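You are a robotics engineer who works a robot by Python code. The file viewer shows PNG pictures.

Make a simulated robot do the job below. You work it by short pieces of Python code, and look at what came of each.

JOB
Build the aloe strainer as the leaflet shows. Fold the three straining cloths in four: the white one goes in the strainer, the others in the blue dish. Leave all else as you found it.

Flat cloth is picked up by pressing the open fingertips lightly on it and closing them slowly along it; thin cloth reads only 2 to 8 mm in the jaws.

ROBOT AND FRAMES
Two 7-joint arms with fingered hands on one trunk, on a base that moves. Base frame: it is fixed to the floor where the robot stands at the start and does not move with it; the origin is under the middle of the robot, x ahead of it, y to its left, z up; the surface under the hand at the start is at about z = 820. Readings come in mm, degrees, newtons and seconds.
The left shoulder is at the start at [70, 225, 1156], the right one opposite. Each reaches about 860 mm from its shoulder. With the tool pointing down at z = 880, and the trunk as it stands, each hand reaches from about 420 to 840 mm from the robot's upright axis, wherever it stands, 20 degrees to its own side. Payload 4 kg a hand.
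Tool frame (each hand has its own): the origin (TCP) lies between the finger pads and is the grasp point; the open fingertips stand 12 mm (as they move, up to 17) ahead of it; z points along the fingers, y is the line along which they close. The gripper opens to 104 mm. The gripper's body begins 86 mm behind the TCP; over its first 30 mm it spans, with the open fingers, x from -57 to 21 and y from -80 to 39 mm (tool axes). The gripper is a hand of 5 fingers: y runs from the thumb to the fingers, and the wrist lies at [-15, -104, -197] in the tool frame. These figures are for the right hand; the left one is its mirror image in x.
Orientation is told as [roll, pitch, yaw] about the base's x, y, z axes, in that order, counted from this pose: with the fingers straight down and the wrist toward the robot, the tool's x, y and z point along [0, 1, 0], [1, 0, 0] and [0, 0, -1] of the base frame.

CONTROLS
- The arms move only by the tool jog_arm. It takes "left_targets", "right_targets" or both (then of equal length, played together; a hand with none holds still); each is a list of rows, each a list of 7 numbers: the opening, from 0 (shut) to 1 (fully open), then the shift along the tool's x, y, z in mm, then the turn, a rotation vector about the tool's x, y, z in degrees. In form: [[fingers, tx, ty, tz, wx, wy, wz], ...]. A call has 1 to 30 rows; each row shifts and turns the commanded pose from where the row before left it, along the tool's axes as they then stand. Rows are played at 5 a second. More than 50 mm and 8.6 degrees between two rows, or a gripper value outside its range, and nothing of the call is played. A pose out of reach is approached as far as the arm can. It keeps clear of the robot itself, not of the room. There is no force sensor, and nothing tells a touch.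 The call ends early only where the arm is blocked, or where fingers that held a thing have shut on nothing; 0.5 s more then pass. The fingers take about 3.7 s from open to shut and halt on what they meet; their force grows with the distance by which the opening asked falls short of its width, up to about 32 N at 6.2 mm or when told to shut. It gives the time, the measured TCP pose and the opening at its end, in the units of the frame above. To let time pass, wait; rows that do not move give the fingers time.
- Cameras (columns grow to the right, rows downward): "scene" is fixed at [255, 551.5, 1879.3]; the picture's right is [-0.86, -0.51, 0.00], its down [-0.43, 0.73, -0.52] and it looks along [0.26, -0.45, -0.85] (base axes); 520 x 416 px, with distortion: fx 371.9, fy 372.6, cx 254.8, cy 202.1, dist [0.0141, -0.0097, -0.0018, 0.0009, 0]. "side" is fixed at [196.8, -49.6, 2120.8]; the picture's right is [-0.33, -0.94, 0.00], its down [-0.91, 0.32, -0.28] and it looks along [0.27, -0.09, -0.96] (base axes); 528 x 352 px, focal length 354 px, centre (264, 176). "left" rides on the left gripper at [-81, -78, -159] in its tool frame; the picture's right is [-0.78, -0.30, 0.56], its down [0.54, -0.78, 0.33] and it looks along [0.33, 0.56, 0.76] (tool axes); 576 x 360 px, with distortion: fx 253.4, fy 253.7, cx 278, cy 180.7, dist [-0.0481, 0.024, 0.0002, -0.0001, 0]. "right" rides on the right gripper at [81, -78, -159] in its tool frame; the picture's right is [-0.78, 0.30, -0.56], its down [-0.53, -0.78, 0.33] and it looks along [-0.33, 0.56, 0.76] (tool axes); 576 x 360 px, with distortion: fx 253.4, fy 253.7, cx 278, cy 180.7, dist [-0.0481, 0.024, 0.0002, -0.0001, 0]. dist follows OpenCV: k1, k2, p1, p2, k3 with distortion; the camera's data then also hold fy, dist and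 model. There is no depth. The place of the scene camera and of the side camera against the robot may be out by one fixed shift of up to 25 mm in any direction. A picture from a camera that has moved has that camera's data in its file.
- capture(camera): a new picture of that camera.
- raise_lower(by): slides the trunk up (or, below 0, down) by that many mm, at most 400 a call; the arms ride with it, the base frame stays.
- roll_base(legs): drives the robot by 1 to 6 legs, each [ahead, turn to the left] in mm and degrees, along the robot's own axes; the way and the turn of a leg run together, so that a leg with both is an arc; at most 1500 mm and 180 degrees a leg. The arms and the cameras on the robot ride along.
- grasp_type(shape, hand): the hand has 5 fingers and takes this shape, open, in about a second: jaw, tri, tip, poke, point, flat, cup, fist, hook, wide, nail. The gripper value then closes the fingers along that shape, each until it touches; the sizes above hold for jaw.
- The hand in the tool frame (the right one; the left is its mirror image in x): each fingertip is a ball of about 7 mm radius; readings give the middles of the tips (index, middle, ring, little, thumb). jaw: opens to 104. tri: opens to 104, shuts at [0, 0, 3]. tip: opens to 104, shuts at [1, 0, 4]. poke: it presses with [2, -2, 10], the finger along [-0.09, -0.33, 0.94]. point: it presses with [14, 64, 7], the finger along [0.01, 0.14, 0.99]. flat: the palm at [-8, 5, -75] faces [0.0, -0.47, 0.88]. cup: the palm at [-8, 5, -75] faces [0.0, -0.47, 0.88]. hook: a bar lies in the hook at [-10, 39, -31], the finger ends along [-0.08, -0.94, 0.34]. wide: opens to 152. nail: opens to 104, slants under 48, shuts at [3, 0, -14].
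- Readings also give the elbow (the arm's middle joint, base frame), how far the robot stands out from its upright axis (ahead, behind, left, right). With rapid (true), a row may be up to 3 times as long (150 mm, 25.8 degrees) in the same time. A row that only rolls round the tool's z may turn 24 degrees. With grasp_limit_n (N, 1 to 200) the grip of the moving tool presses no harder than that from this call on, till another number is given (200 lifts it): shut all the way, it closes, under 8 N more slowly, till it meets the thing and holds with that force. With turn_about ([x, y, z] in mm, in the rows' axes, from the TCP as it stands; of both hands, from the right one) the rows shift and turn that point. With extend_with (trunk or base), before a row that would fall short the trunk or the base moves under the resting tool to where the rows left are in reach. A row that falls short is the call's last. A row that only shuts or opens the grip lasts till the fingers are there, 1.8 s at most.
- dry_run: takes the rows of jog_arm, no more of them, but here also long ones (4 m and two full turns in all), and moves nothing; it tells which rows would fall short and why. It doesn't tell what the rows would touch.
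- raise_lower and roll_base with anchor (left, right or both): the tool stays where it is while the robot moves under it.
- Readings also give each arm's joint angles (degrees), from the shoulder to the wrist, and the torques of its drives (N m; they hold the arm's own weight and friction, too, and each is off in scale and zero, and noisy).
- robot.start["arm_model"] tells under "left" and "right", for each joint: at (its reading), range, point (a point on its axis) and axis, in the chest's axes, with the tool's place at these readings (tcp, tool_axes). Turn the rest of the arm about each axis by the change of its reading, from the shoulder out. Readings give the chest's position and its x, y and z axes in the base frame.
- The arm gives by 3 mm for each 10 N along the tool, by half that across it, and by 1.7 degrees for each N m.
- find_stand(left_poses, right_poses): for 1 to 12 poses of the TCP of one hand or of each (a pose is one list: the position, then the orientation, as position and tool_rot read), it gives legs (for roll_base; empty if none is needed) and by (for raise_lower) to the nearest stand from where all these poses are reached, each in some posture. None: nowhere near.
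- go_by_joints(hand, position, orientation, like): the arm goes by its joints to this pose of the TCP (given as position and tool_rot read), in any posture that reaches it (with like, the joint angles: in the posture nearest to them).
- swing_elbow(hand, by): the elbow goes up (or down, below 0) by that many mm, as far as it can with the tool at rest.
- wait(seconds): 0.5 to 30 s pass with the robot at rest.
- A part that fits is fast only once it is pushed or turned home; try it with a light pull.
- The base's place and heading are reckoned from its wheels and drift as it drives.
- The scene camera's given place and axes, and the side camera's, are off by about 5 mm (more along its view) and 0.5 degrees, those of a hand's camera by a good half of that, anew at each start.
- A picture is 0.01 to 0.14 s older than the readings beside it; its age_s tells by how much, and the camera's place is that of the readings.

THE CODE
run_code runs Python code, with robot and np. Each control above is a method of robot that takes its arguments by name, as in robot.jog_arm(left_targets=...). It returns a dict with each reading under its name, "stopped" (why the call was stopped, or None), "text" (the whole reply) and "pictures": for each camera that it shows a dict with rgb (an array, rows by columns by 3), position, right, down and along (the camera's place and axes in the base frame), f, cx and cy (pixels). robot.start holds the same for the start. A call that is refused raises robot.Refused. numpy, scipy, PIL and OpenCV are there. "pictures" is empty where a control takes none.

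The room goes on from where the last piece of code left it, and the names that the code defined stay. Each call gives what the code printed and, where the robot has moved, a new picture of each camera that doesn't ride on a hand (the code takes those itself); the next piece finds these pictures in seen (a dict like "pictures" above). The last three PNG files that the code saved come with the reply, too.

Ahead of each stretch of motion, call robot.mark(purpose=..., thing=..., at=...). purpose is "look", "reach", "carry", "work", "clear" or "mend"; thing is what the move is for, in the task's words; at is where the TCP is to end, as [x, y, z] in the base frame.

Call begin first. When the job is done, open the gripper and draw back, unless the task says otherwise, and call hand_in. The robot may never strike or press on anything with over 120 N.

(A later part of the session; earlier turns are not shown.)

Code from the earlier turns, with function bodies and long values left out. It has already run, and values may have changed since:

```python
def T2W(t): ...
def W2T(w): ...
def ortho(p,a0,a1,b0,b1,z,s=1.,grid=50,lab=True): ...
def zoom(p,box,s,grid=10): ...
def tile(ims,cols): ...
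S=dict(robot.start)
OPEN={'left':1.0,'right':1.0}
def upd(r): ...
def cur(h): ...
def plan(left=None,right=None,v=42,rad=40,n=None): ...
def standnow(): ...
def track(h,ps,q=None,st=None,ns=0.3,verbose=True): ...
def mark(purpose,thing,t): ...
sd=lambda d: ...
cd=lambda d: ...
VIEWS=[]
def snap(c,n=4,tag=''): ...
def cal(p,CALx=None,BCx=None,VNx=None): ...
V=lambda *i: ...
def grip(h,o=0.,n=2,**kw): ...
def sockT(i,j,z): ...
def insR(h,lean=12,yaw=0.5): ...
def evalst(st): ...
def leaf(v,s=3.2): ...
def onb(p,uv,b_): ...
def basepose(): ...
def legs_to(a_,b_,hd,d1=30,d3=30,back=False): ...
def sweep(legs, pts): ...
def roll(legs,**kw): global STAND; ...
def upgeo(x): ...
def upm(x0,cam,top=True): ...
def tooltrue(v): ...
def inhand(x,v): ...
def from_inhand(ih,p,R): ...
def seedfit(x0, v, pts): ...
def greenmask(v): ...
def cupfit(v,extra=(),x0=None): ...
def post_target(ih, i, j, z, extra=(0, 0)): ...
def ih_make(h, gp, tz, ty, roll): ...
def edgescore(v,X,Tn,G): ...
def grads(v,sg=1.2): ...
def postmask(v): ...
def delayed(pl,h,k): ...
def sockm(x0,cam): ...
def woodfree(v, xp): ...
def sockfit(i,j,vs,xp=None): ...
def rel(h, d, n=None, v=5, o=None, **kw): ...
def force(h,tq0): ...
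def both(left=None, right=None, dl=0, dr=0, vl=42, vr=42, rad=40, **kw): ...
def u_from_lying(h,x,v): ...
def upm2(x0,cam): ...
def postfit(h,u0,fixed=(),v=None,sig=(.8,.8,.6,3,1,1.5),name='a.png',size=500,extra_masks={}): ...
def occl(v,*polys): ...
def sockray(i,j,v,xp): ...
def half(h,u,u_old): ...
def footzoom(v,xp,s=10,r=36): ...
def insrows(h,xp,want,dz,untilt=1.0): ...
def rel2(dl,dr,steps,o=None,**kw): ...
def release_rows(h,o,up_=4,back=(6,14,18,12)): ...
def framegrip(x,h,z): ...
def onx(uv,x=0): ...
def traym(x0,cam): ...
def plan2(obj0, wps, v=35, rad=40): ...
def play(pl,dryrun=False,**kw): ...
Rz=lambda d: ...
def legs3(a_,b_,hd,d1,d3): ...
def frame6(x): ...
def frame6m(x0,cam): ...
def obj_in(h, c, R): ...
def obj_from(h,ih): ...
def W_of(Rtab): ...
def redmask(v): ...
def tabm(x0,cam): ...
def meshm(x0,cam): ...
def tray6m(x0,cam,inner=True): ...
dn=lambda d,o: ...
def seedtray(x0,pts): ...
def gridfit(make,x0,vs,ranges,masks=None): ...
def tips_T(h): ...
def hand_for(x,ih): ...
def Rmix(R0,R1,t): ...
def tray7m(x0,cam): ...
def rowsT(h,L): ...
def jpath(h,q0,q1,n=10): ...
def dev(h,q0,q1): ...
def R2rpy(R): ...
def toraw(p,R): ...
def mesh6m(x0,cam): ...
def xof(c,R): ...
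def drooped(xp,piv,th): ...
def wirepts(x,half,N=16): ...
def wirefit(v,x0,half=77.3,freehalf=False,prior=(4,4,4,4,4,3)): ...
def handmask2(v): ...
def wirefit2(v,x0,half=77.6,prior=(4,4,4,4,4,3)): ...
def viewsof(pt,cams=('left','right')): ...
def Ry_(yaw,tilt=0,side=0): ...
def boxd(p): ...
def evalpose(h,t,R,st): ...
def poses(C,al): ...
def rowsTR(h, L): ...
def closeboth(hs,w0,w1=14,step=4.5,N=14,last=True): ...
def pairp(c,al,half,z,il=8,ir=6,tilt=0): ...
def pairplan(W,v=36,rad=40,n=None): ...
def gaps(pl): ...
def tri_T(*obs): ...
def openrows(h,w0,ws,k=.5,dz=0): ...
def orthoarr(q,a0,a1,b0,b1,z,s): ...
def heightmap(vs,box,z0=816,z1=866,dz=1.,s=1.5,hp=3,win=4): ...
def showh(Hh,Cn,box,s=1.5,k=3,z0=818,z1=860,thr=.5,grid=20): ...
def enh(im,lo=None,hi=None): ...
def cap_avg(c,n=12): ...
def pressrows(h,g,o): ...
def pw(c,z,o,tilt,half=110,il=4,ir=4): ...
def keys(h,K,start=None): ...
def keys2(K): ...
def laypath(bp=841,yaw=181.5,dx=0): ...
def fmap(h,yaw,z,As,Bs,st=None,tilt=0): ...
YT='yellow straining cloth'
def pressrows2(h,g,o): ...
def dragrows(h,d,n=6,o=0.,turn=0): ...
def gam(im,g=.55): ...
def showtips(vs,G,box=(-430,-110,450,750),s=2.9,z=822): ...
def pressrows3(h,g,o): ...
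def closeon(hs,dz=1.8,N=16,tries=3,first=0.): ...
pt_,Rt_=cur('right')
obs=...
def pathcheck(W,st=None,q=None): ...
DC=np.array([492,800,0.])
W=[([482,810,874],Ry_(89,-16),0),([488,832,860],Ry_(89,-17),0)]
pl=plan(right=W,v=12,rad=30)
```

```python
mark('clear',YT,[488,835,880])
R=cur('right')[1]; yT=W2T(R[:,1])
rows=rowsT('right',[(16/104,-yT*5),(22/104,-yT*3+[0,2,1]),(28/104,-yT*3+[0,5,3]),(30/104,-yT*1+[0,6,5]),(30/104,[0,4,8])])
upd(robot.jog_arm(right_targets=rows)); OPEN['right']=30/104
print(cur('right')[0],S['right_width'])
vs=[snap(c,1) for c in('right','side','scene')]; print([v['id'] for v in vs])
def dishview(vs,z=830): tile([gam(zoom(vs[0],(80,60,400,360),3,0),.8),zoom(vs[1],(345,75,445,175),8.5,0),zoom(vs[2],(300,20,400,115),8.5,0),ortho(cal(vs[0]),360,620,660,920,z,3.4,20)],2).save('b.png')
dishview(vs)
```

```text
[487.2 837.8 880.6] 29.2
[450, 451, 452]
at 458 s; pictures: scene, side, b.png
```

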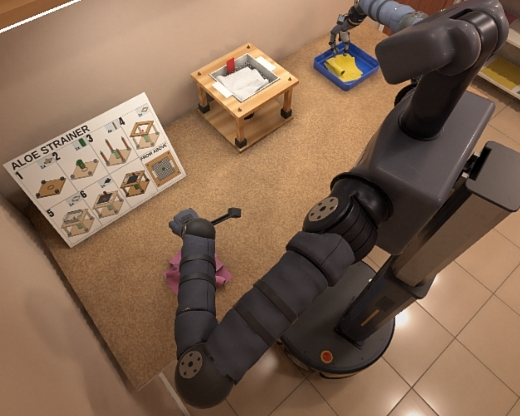

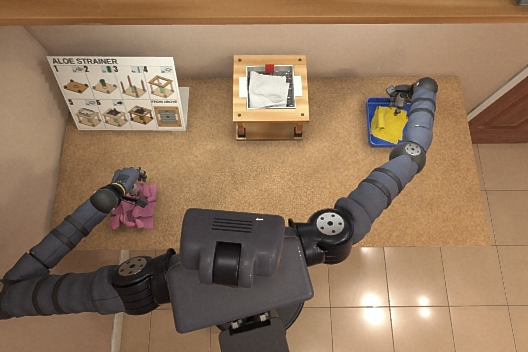

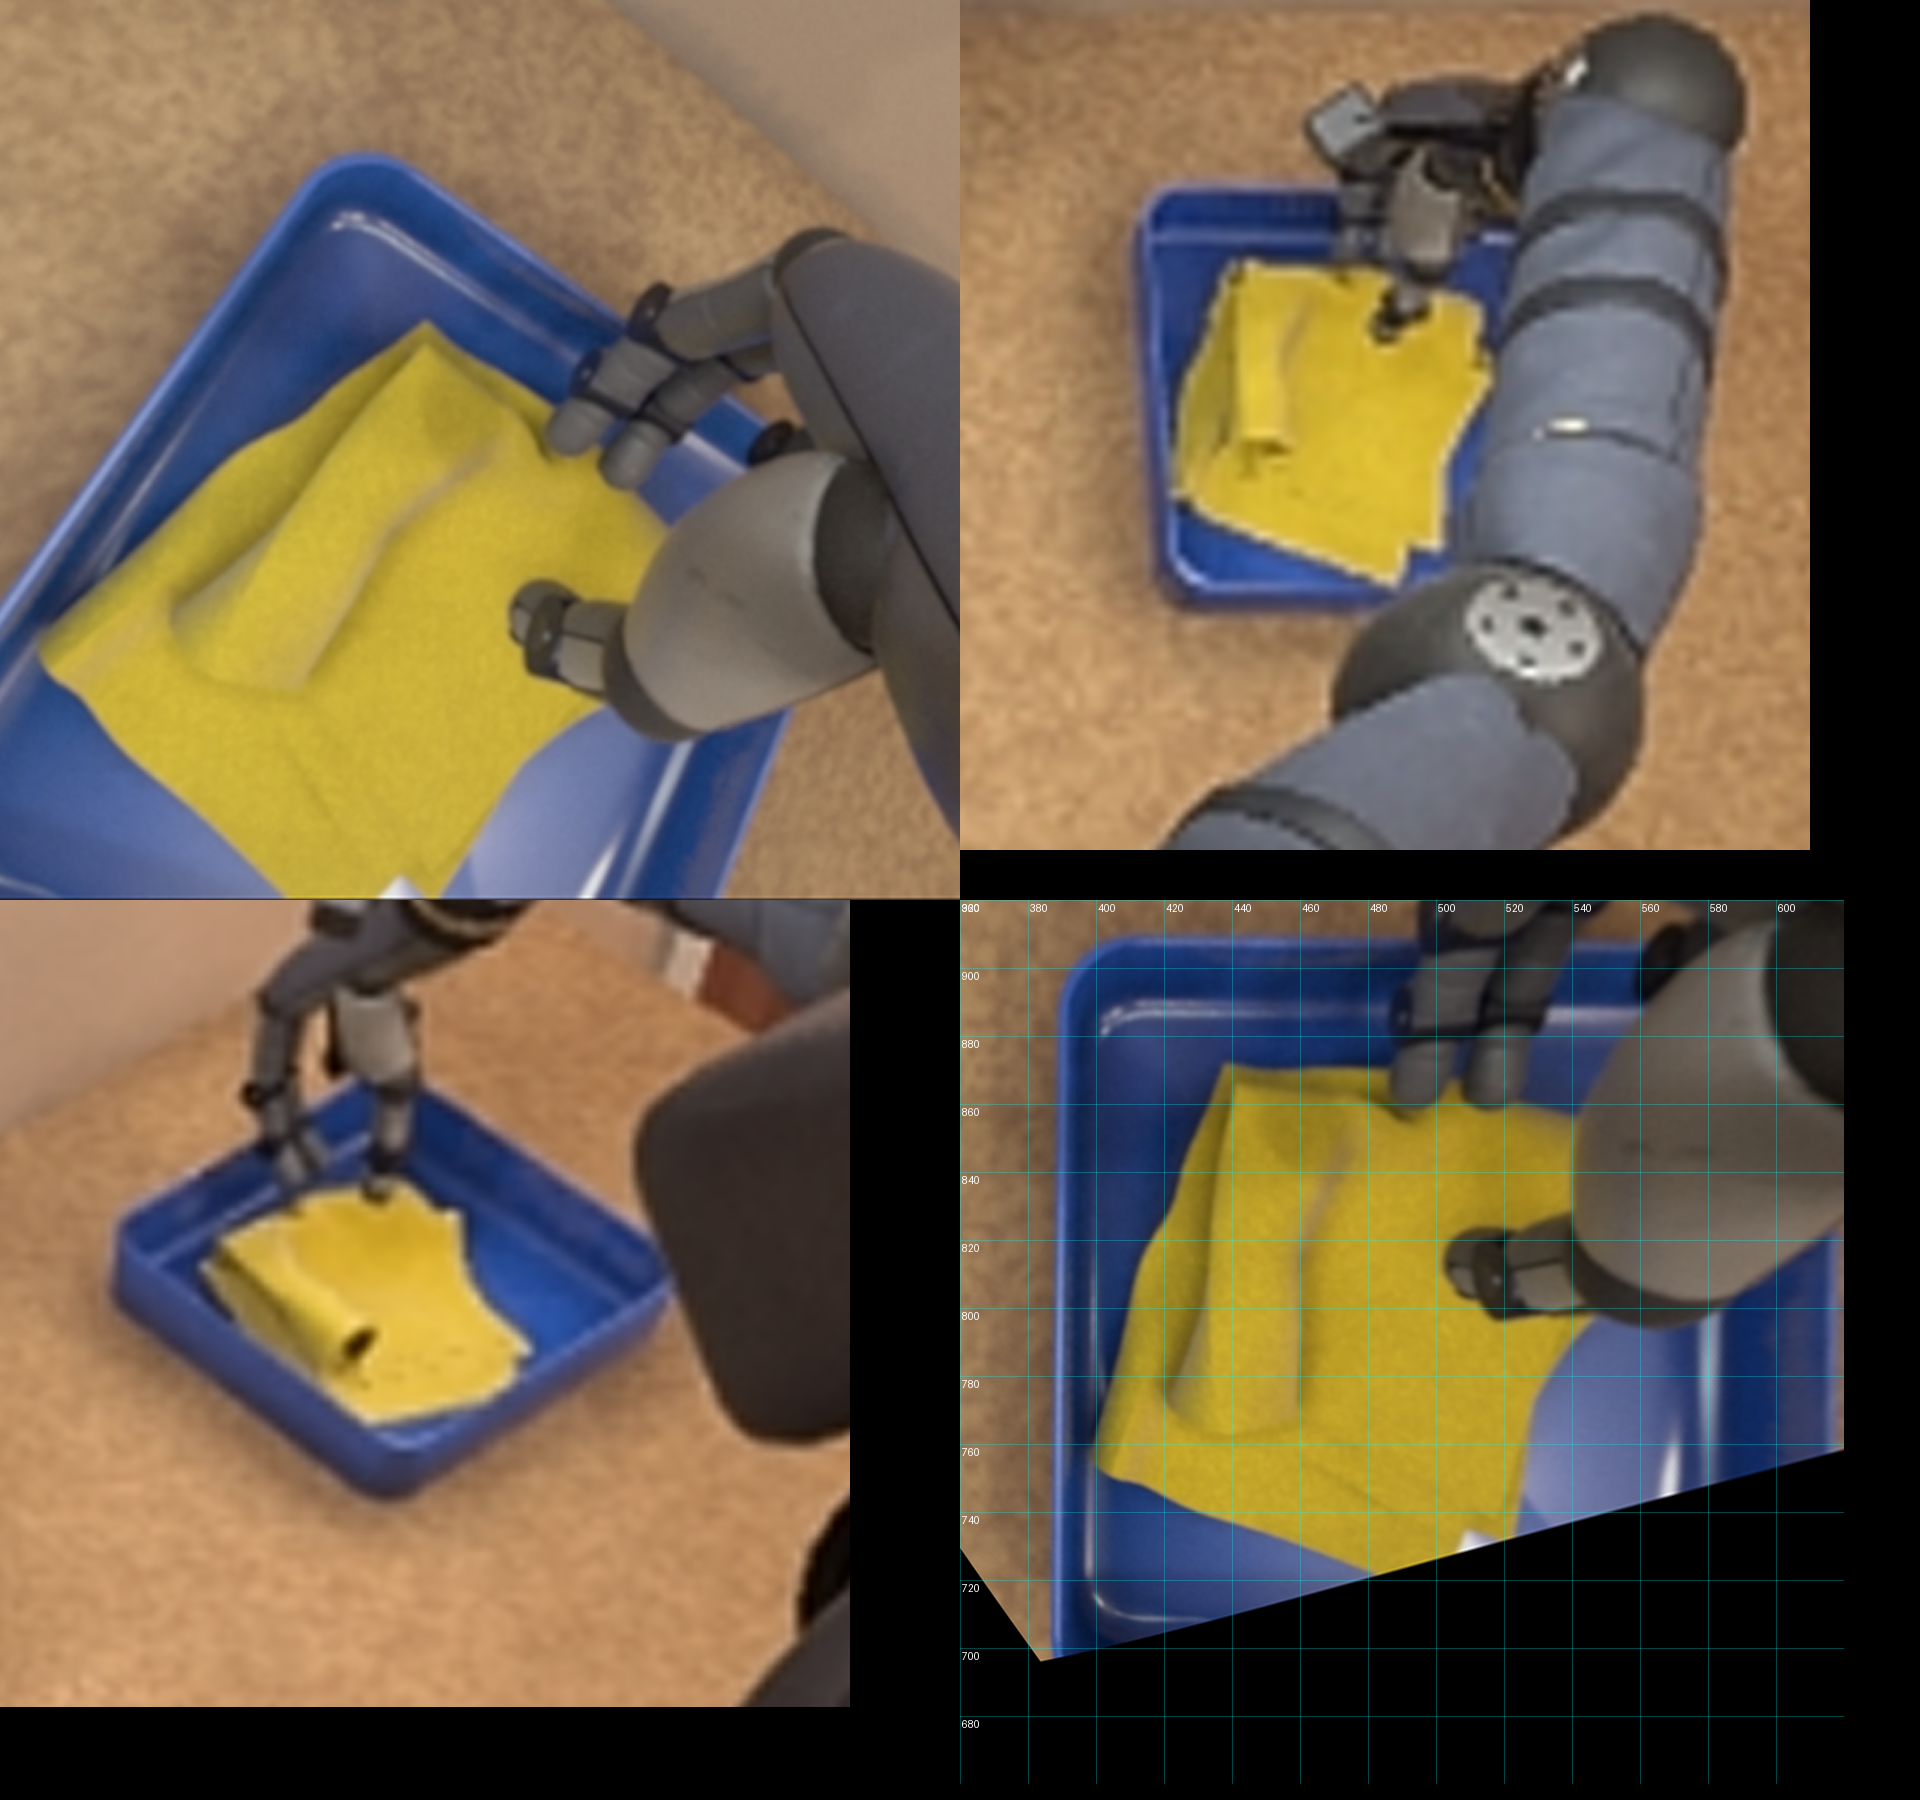

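```python
print(tri_T((450,(180,289.3)),(451,(383.2,127.4)),(452,(343.8,70))))
print(tri_T((450,(137.3,265)),(451,(376.2,128.2)),(452,(338.8,74))))
print(tri_T((450,(222,167)),(451,(377.6,105.6)),(452,(326,61))))
print(tri_T((450,(93,277)),(451,(370,133)),(452,(343.5,81.5))))
vr=snap('right',3)
tile([enh(zoom(vr,(80,140,300,360),4.2,20)),enh(zoom(V(452)[0],(315,45,370,90),17,5))],2).save('a.png')
```

```text
(array([452.1, 773. , 849.5]), array([2.6, 2.7, 1.1]))
(array([422.7, 773.1, 844.9]), array([2.9, 2.6, 1.5]))
(array([437.3, 864.5, 847.3]), array([3. , 1.5, 4.5]))
(array([404.8, 748.4, 837.6]), array([ 8.4,  6.9, 15. ]))
at 458 s; pictures: a.png
```

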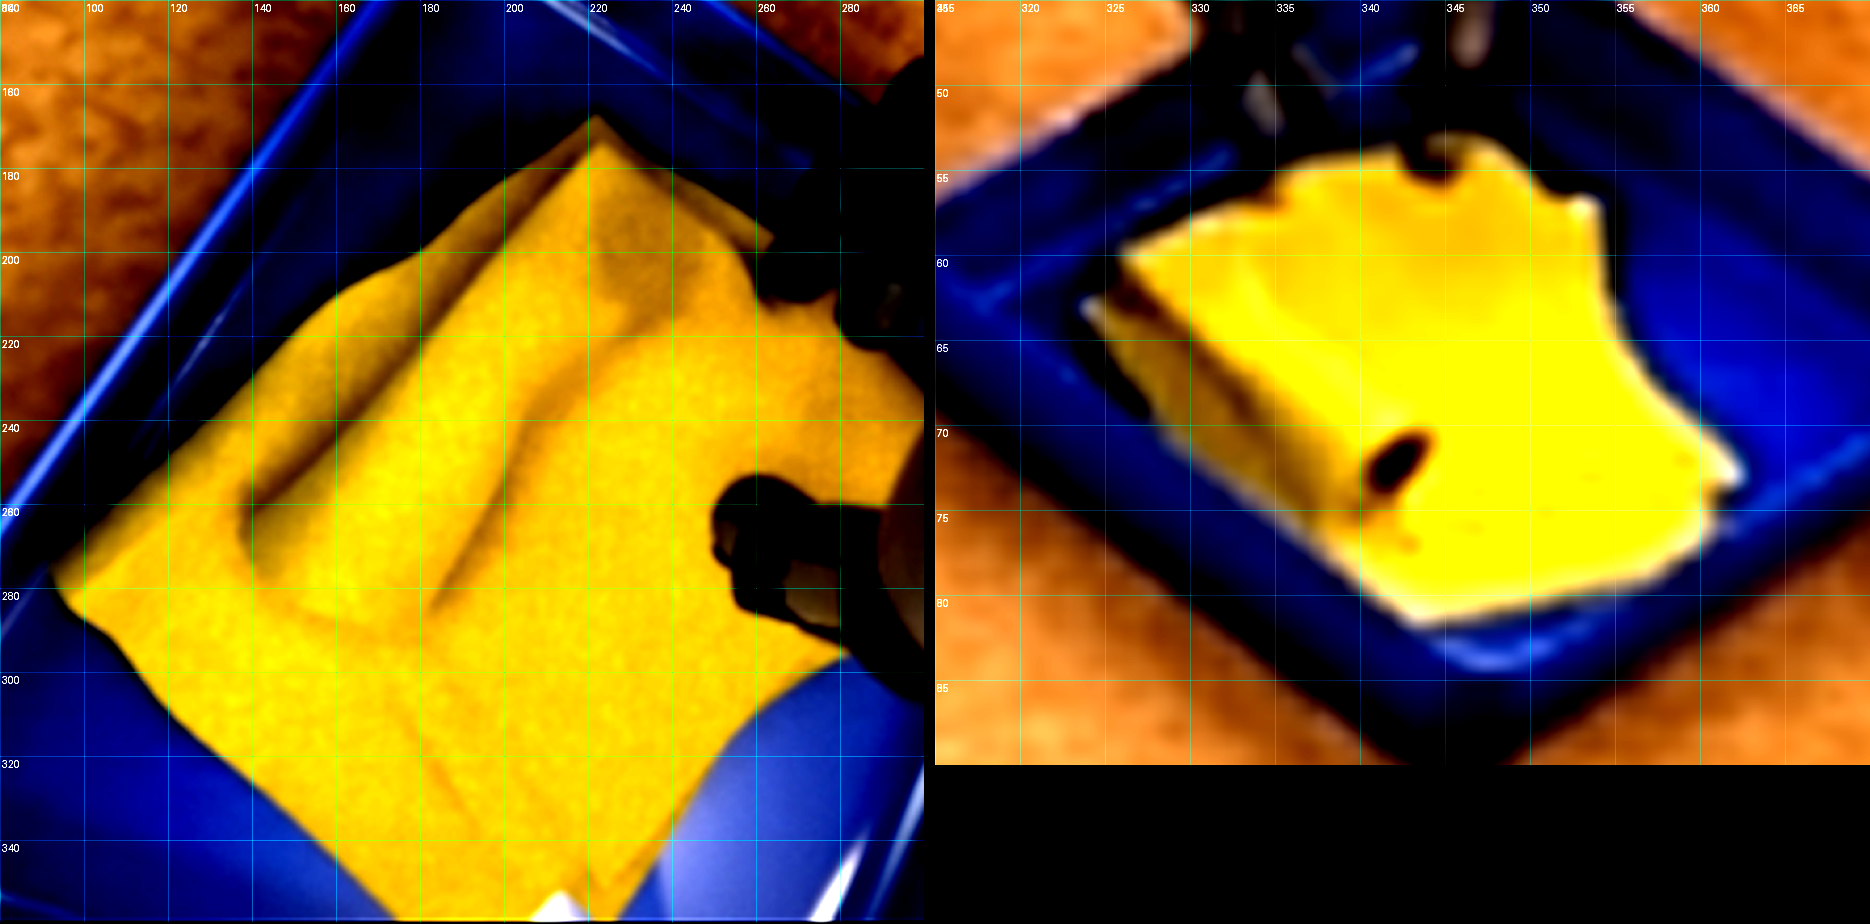

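```python
ow=26/104; Rs=Ry_(80,1.2)
W=[([482,800,866],Ry_(81,-3),ow),([477,795,849],Rs,ow),([431,803,848],Rs,ow),([428,803,870],Rs,ow),([440,790,915],Ry_(86),ow)]
pl=plan(right=W,v=14,rad=7)
if play(pl,True):
    mark('work',YT,[431,803,848])
    r=play(pl)
    vs=[snap(c,1) for c in('right','side','scene')]; print([v['id'] for v in vs]); dishview(vs)
```

```text
19 every row is in reach
right track: max err 0.0 min margin 32 q end [ 30  89 -57  82  81 -27  19] elbow end [ 455.  407. 1251.] min elbow z 1190
right at [439.8 789.6 914.6] off [-0.2 -0.4 -0.4] ang 0.2 w 27.0 q [59, 90, -86, 82, 81, -27, 20] elb [459.0, 398.0, 1252.0]
[454, 455, 456]
at 462 s; pictures: scene, side, b.png
```

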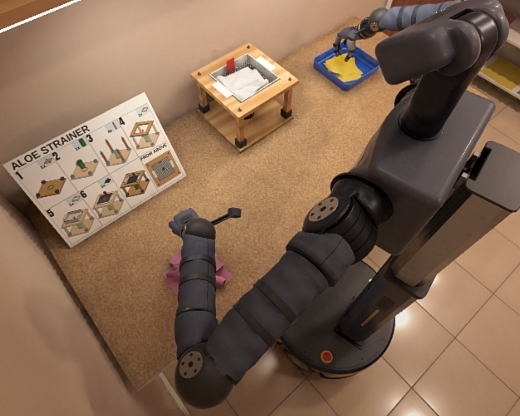

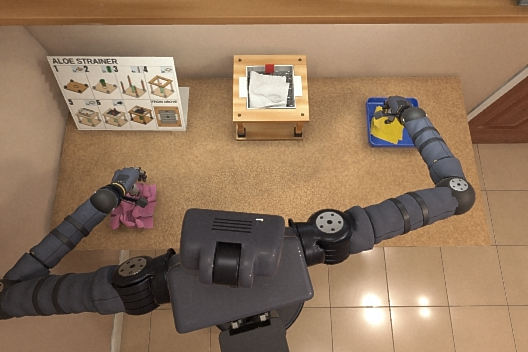

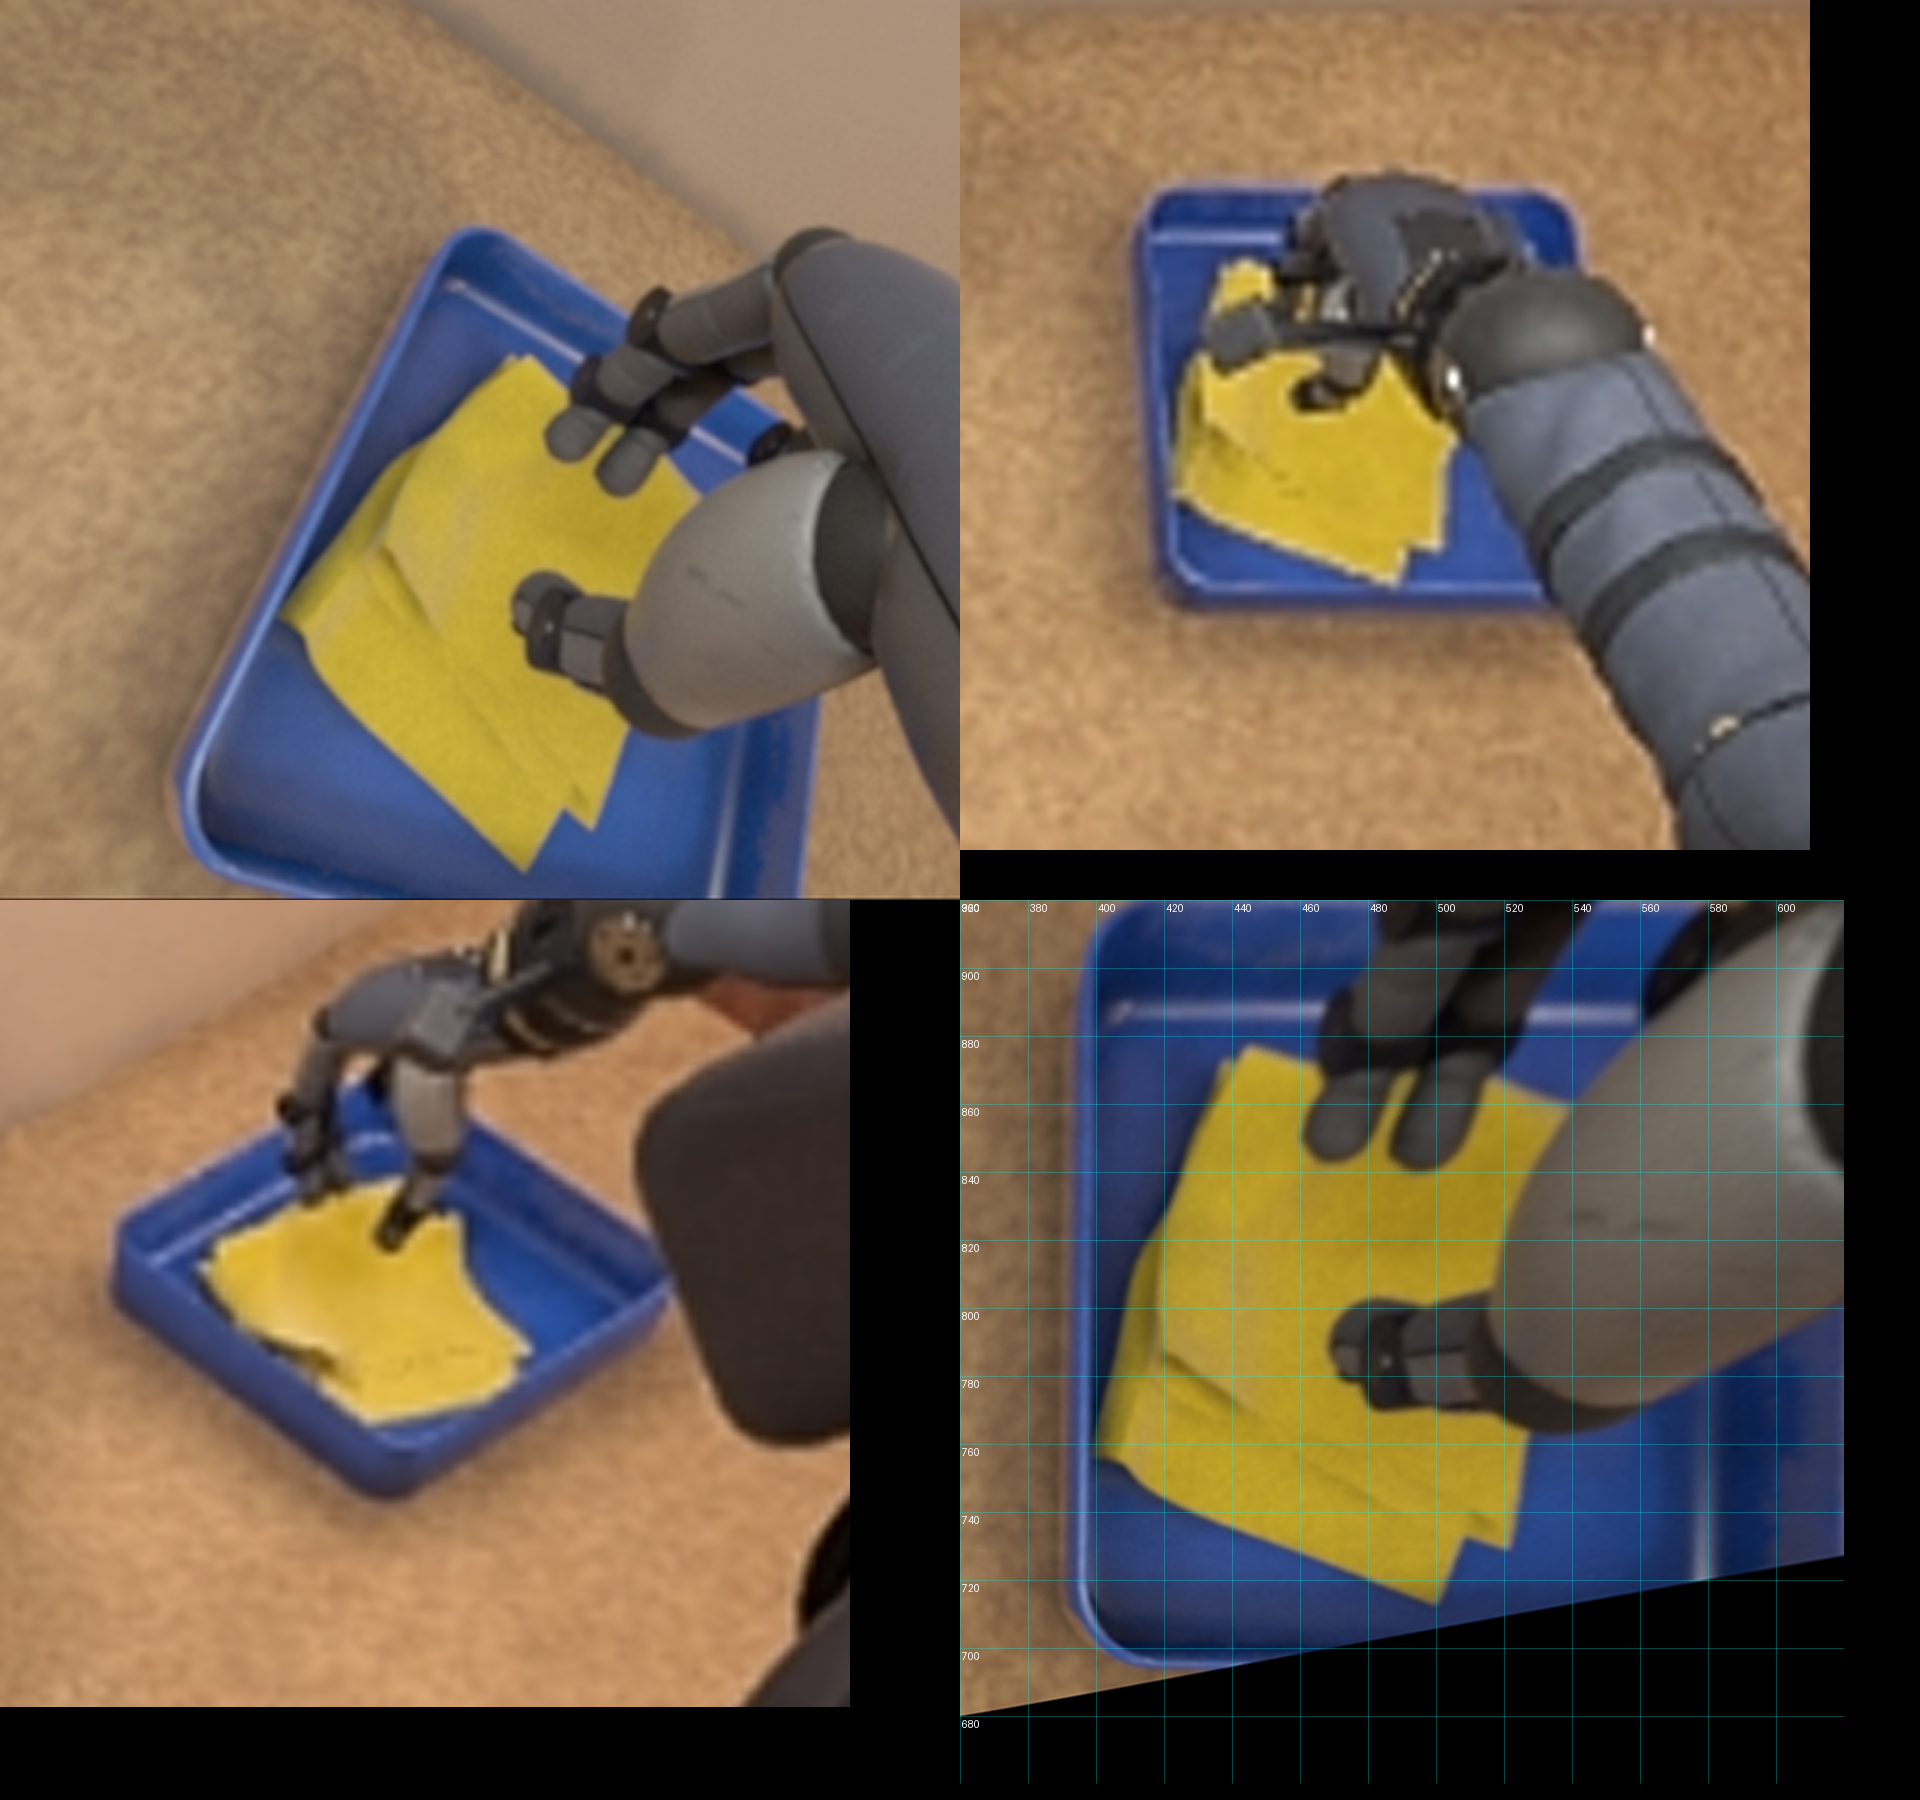

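```python
vl=snap('left',3); print(vl['id'])
cand=[v['id'] for v in VIEWS if v['cam']=='left' and W2T(cal(v)['position'])[0]<-330]
print([(i,np.round(W2T(cal(VIEWS[i])['position'])).astype(int).tolist()) for i in cand][:60])
tile([ortho(cal(v),-620,-380,350,590,822,3.9,20) for v in [vl]+V(403,2,3)],2).save('a.png')
print([VIEWS[i]['cam'] for i in (2,3,4,5)])
```

```text
457
[(8, [-509, 322, 1119]), (12, [-568, 322, 989]), (20, [-567, 322, 989]), (413, [-370, 433, 1087]), (417, [-369, 432, 1087]), (422, [-370, 433, 1087]), (424, [-370, 433, 1087]), (426, [-369, 432, 1087]), (429, [-370, 433, 1087]), (433, [-370, 433, 1087]), (436, [-370, 432, 1087]), (440, [-370, 433, 1087]), (457, [-369, 433, 1087])]
['left', 'right', 'left', 'right']
at 462 s; pictures: a.png
```

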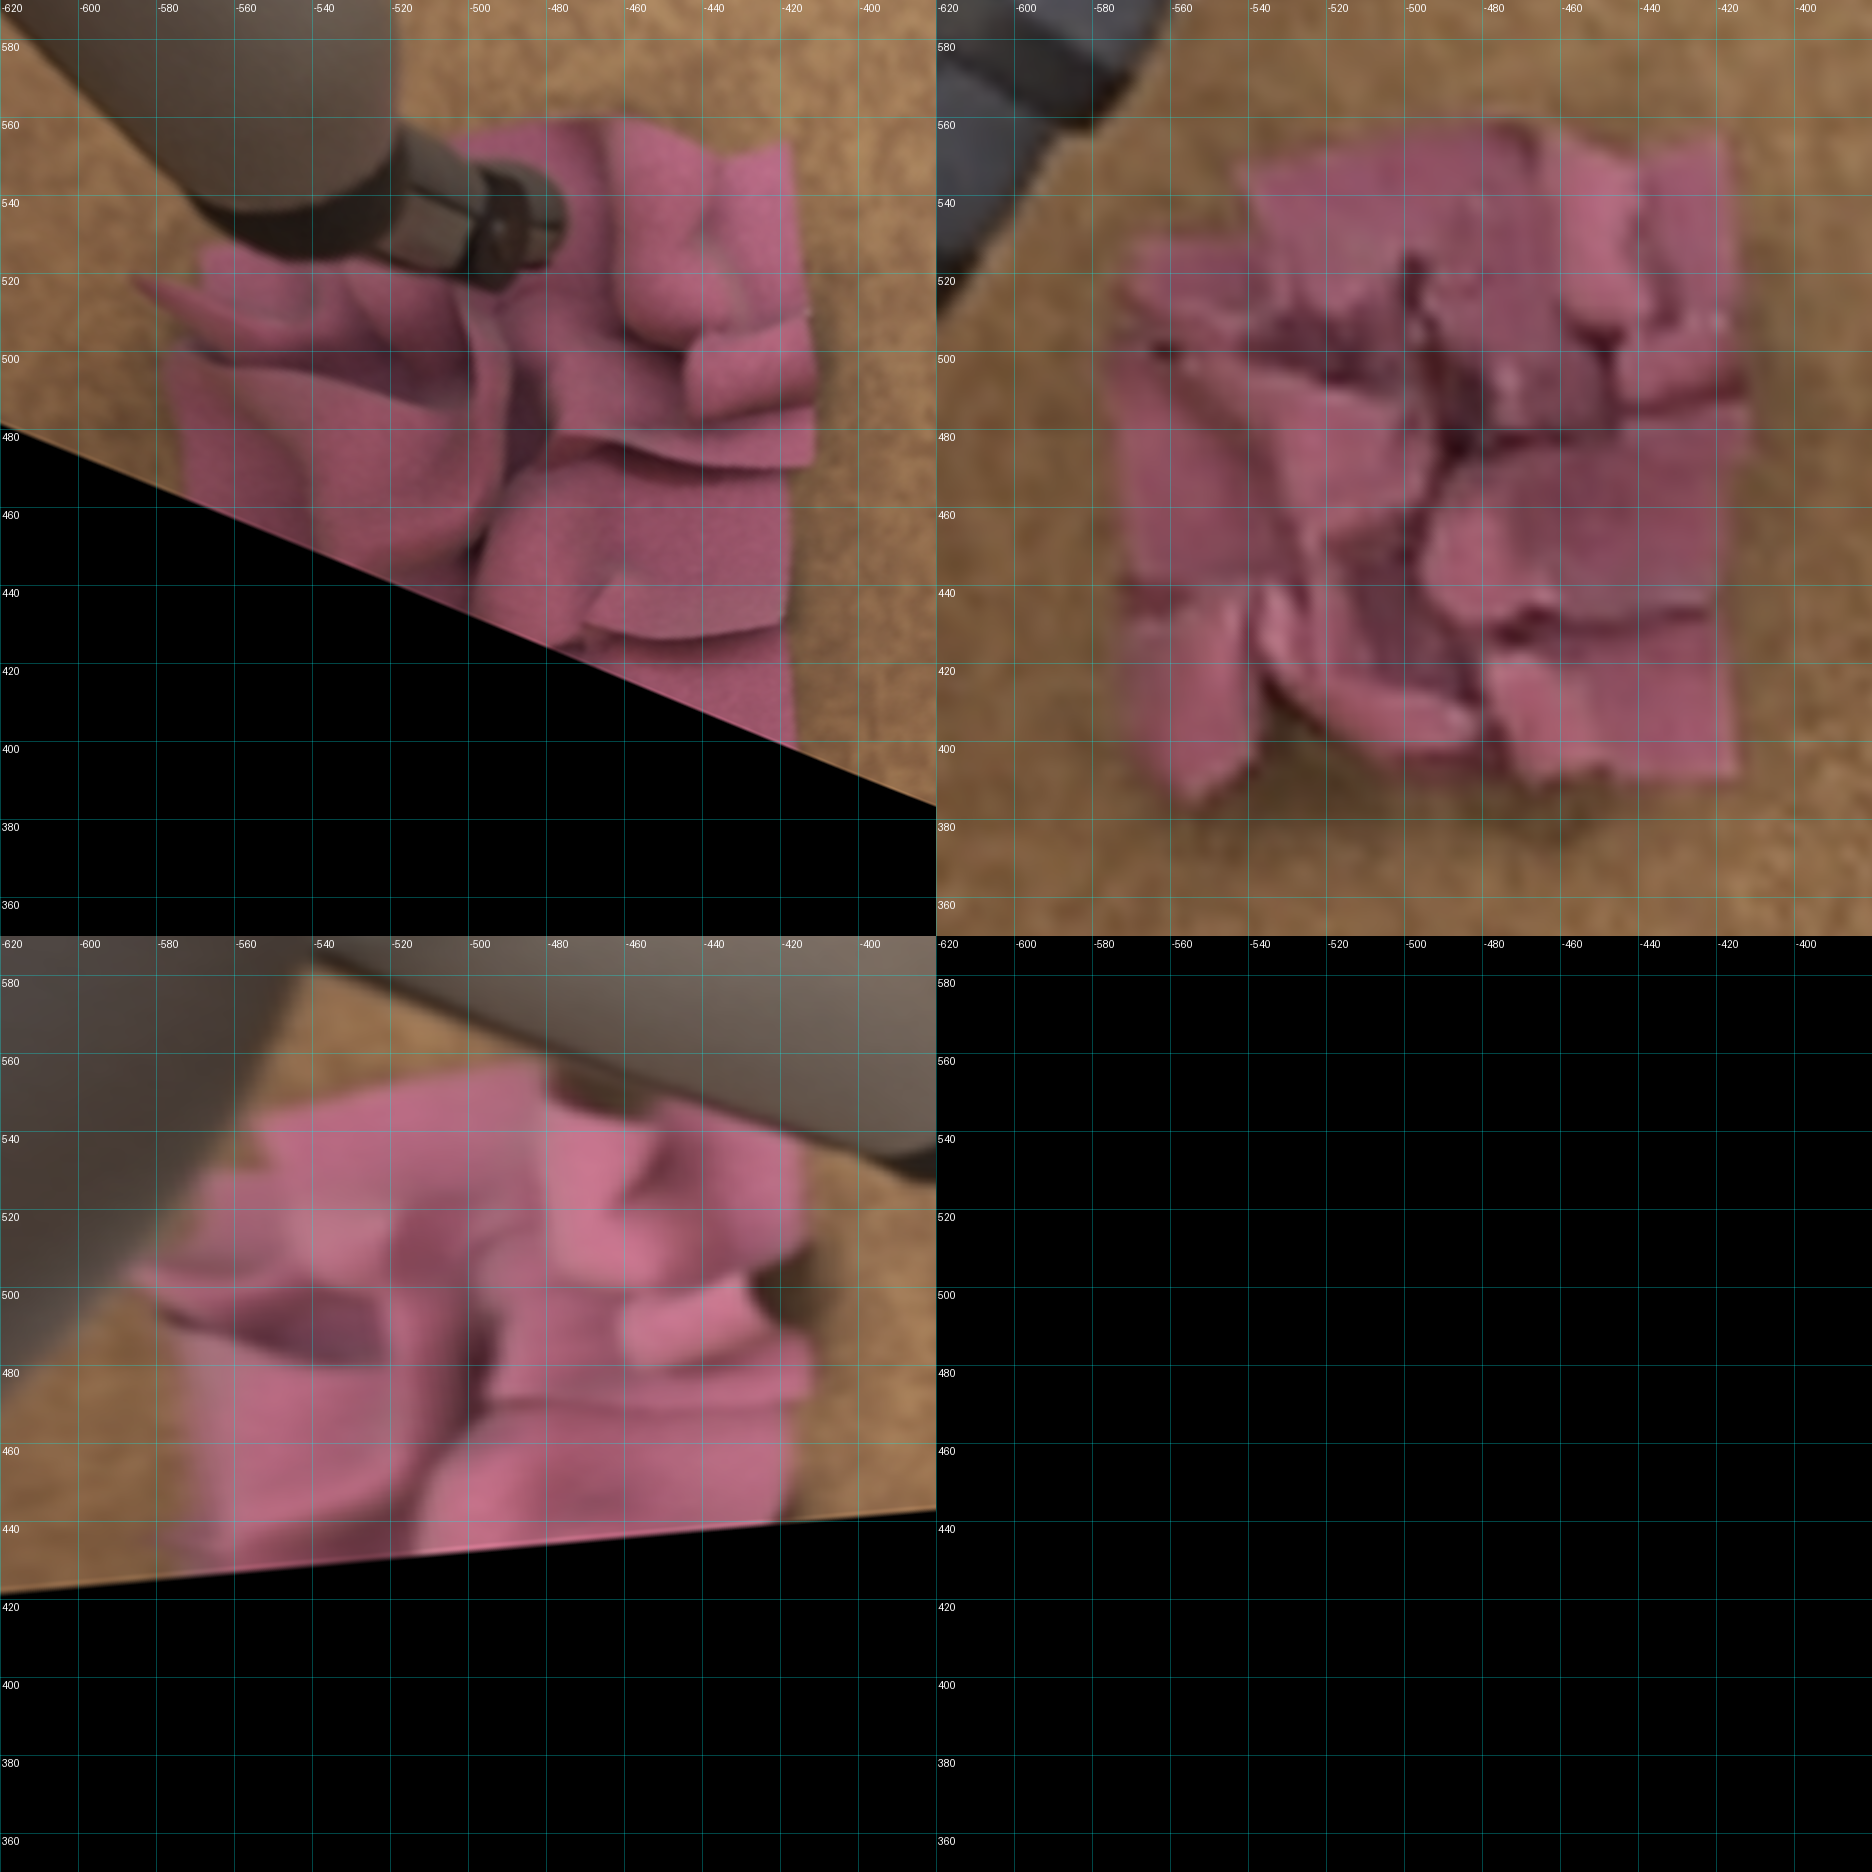

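```python
tile([gam(ortho(cal(v),-620,-380,350,590,822,3.9,20),.8) for v in V(8,12,331,392)],2).save('a.png')
```

```text
at 462 s; pictures: a.png
```

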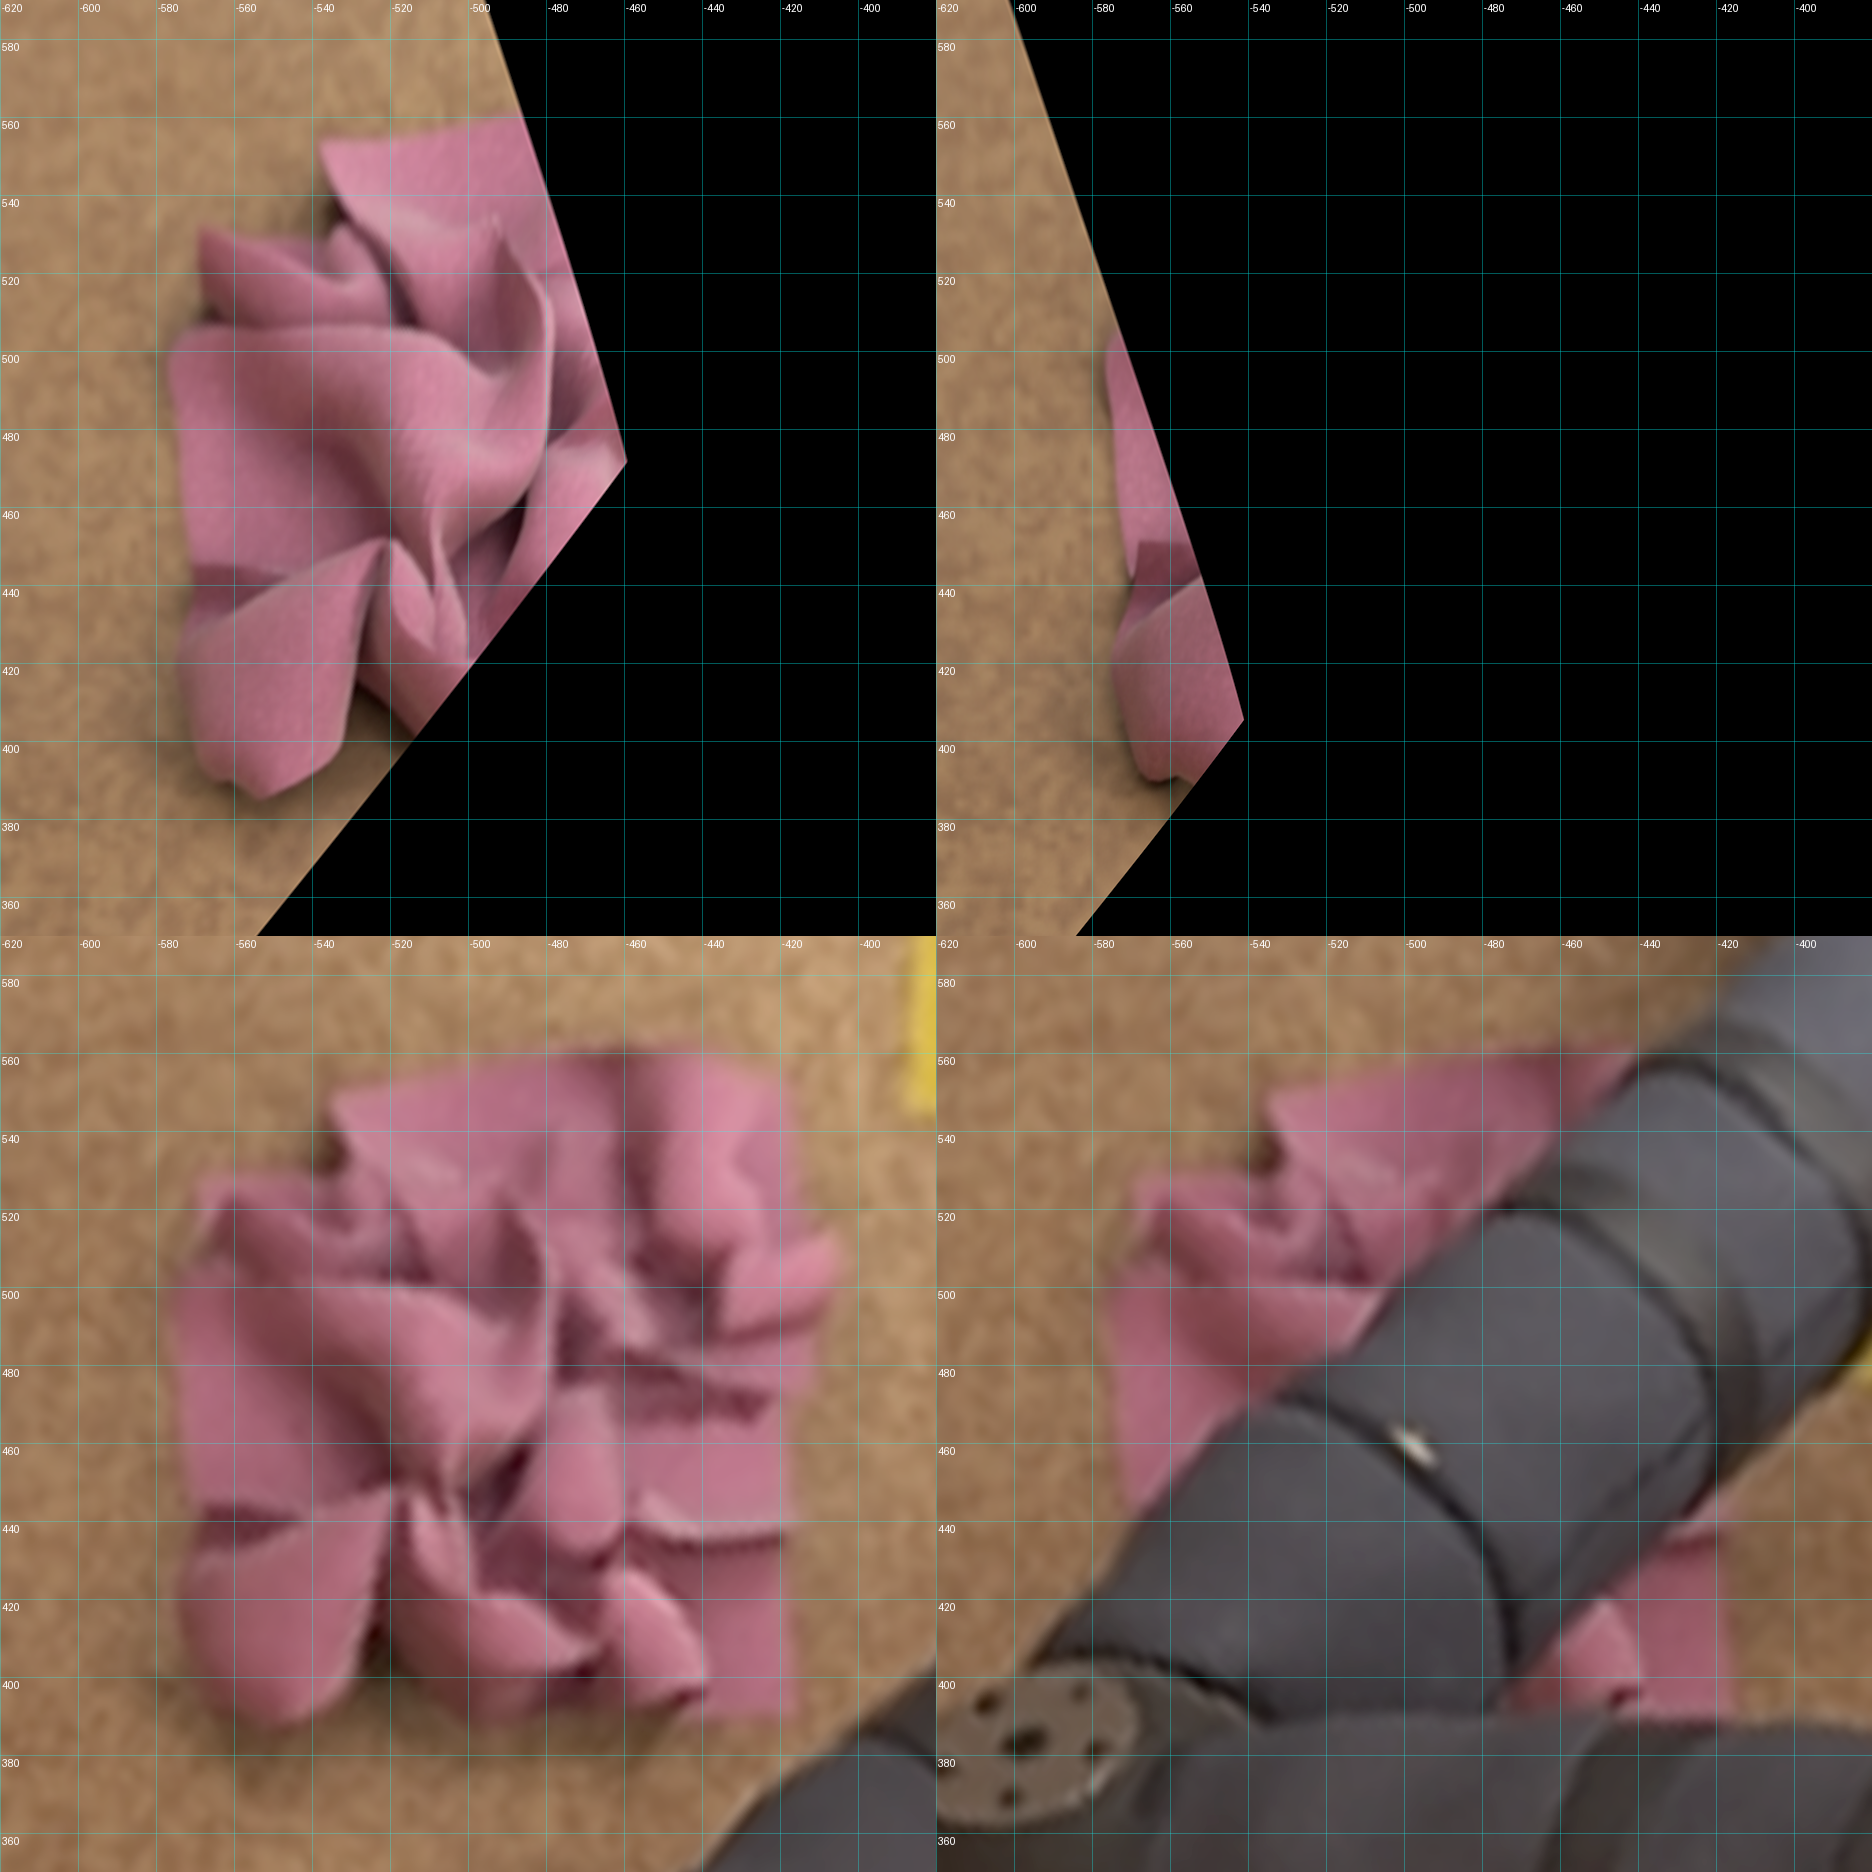

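```python
PT='pink straining cloth'
gl=np.array([-430,472,830.6]); Rl=Ry_(91,.6)
mark('reach',PT,gl)
wl=[(gl+[0,10,70],Ry_(88),.7),(gl+[0,0,40],Rl,.98),(gl+[0,0,22],Rl,1.)]
wr=[([400,700,950],Ry_(95),.2),([180,610,950],Ry_(128),.1),([40,570,925],Ry_(140),0)]
pl=plan(left=wl,right=wr,v=40,rad=50,n=16); gaps(pl)
if play(pl,True):
    play(pl); print(S['left_fingertips'])
    vs=[snap(c,1) for c in('left','side')]; print([v['id'] for v in vs])
    showtips(vs,{'left':gl},box=(-620,-360,350,590),s=3.6).save('a.png')
```

```text
spacing [920, 910, 894, 872, 846, 815, 781, 747, 713, 679, 646, 612, 579, 545, 516, 496, 486] cam min 407
16 every row is in reach
left track: max err 0.0 min margin 10 q end [ 17  80 -62 130  12 -42  67] elbow end [-616.  151. 1192.] min elbow z 1192
right track: max err 0.0 min margin 3 q end [ 38  75 -71 141  33 -50  42] elbow end [ 427.  451. 1185.] min elbow z 1185
left at [-429.8  472.1  852.2] off [ 0.2  0.1 -0.4] ang 0.3 w 100.1 q [26, 80, -72, 130, 11, -42, 69] elb [-617.0, 158.0, 1199.0]
right at [ 39.6 570.6 923.8] off [-0.4  0.6 -1.2] ang 0.3 w 0.0 q [59, 75, -95, 141, 30, -48, 49] elb [426.0, 461.0, 1209.0]
[[-8.7, 58.3, 3.4], [7.9, 58.4, 4.2], [25.2, -7.6, -55.0], [35.3, -8.4, -61.0], [0.0, -59.2, 2.4]]
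[458, 459]
at 466 s; pictures: scene, side, a.png
```

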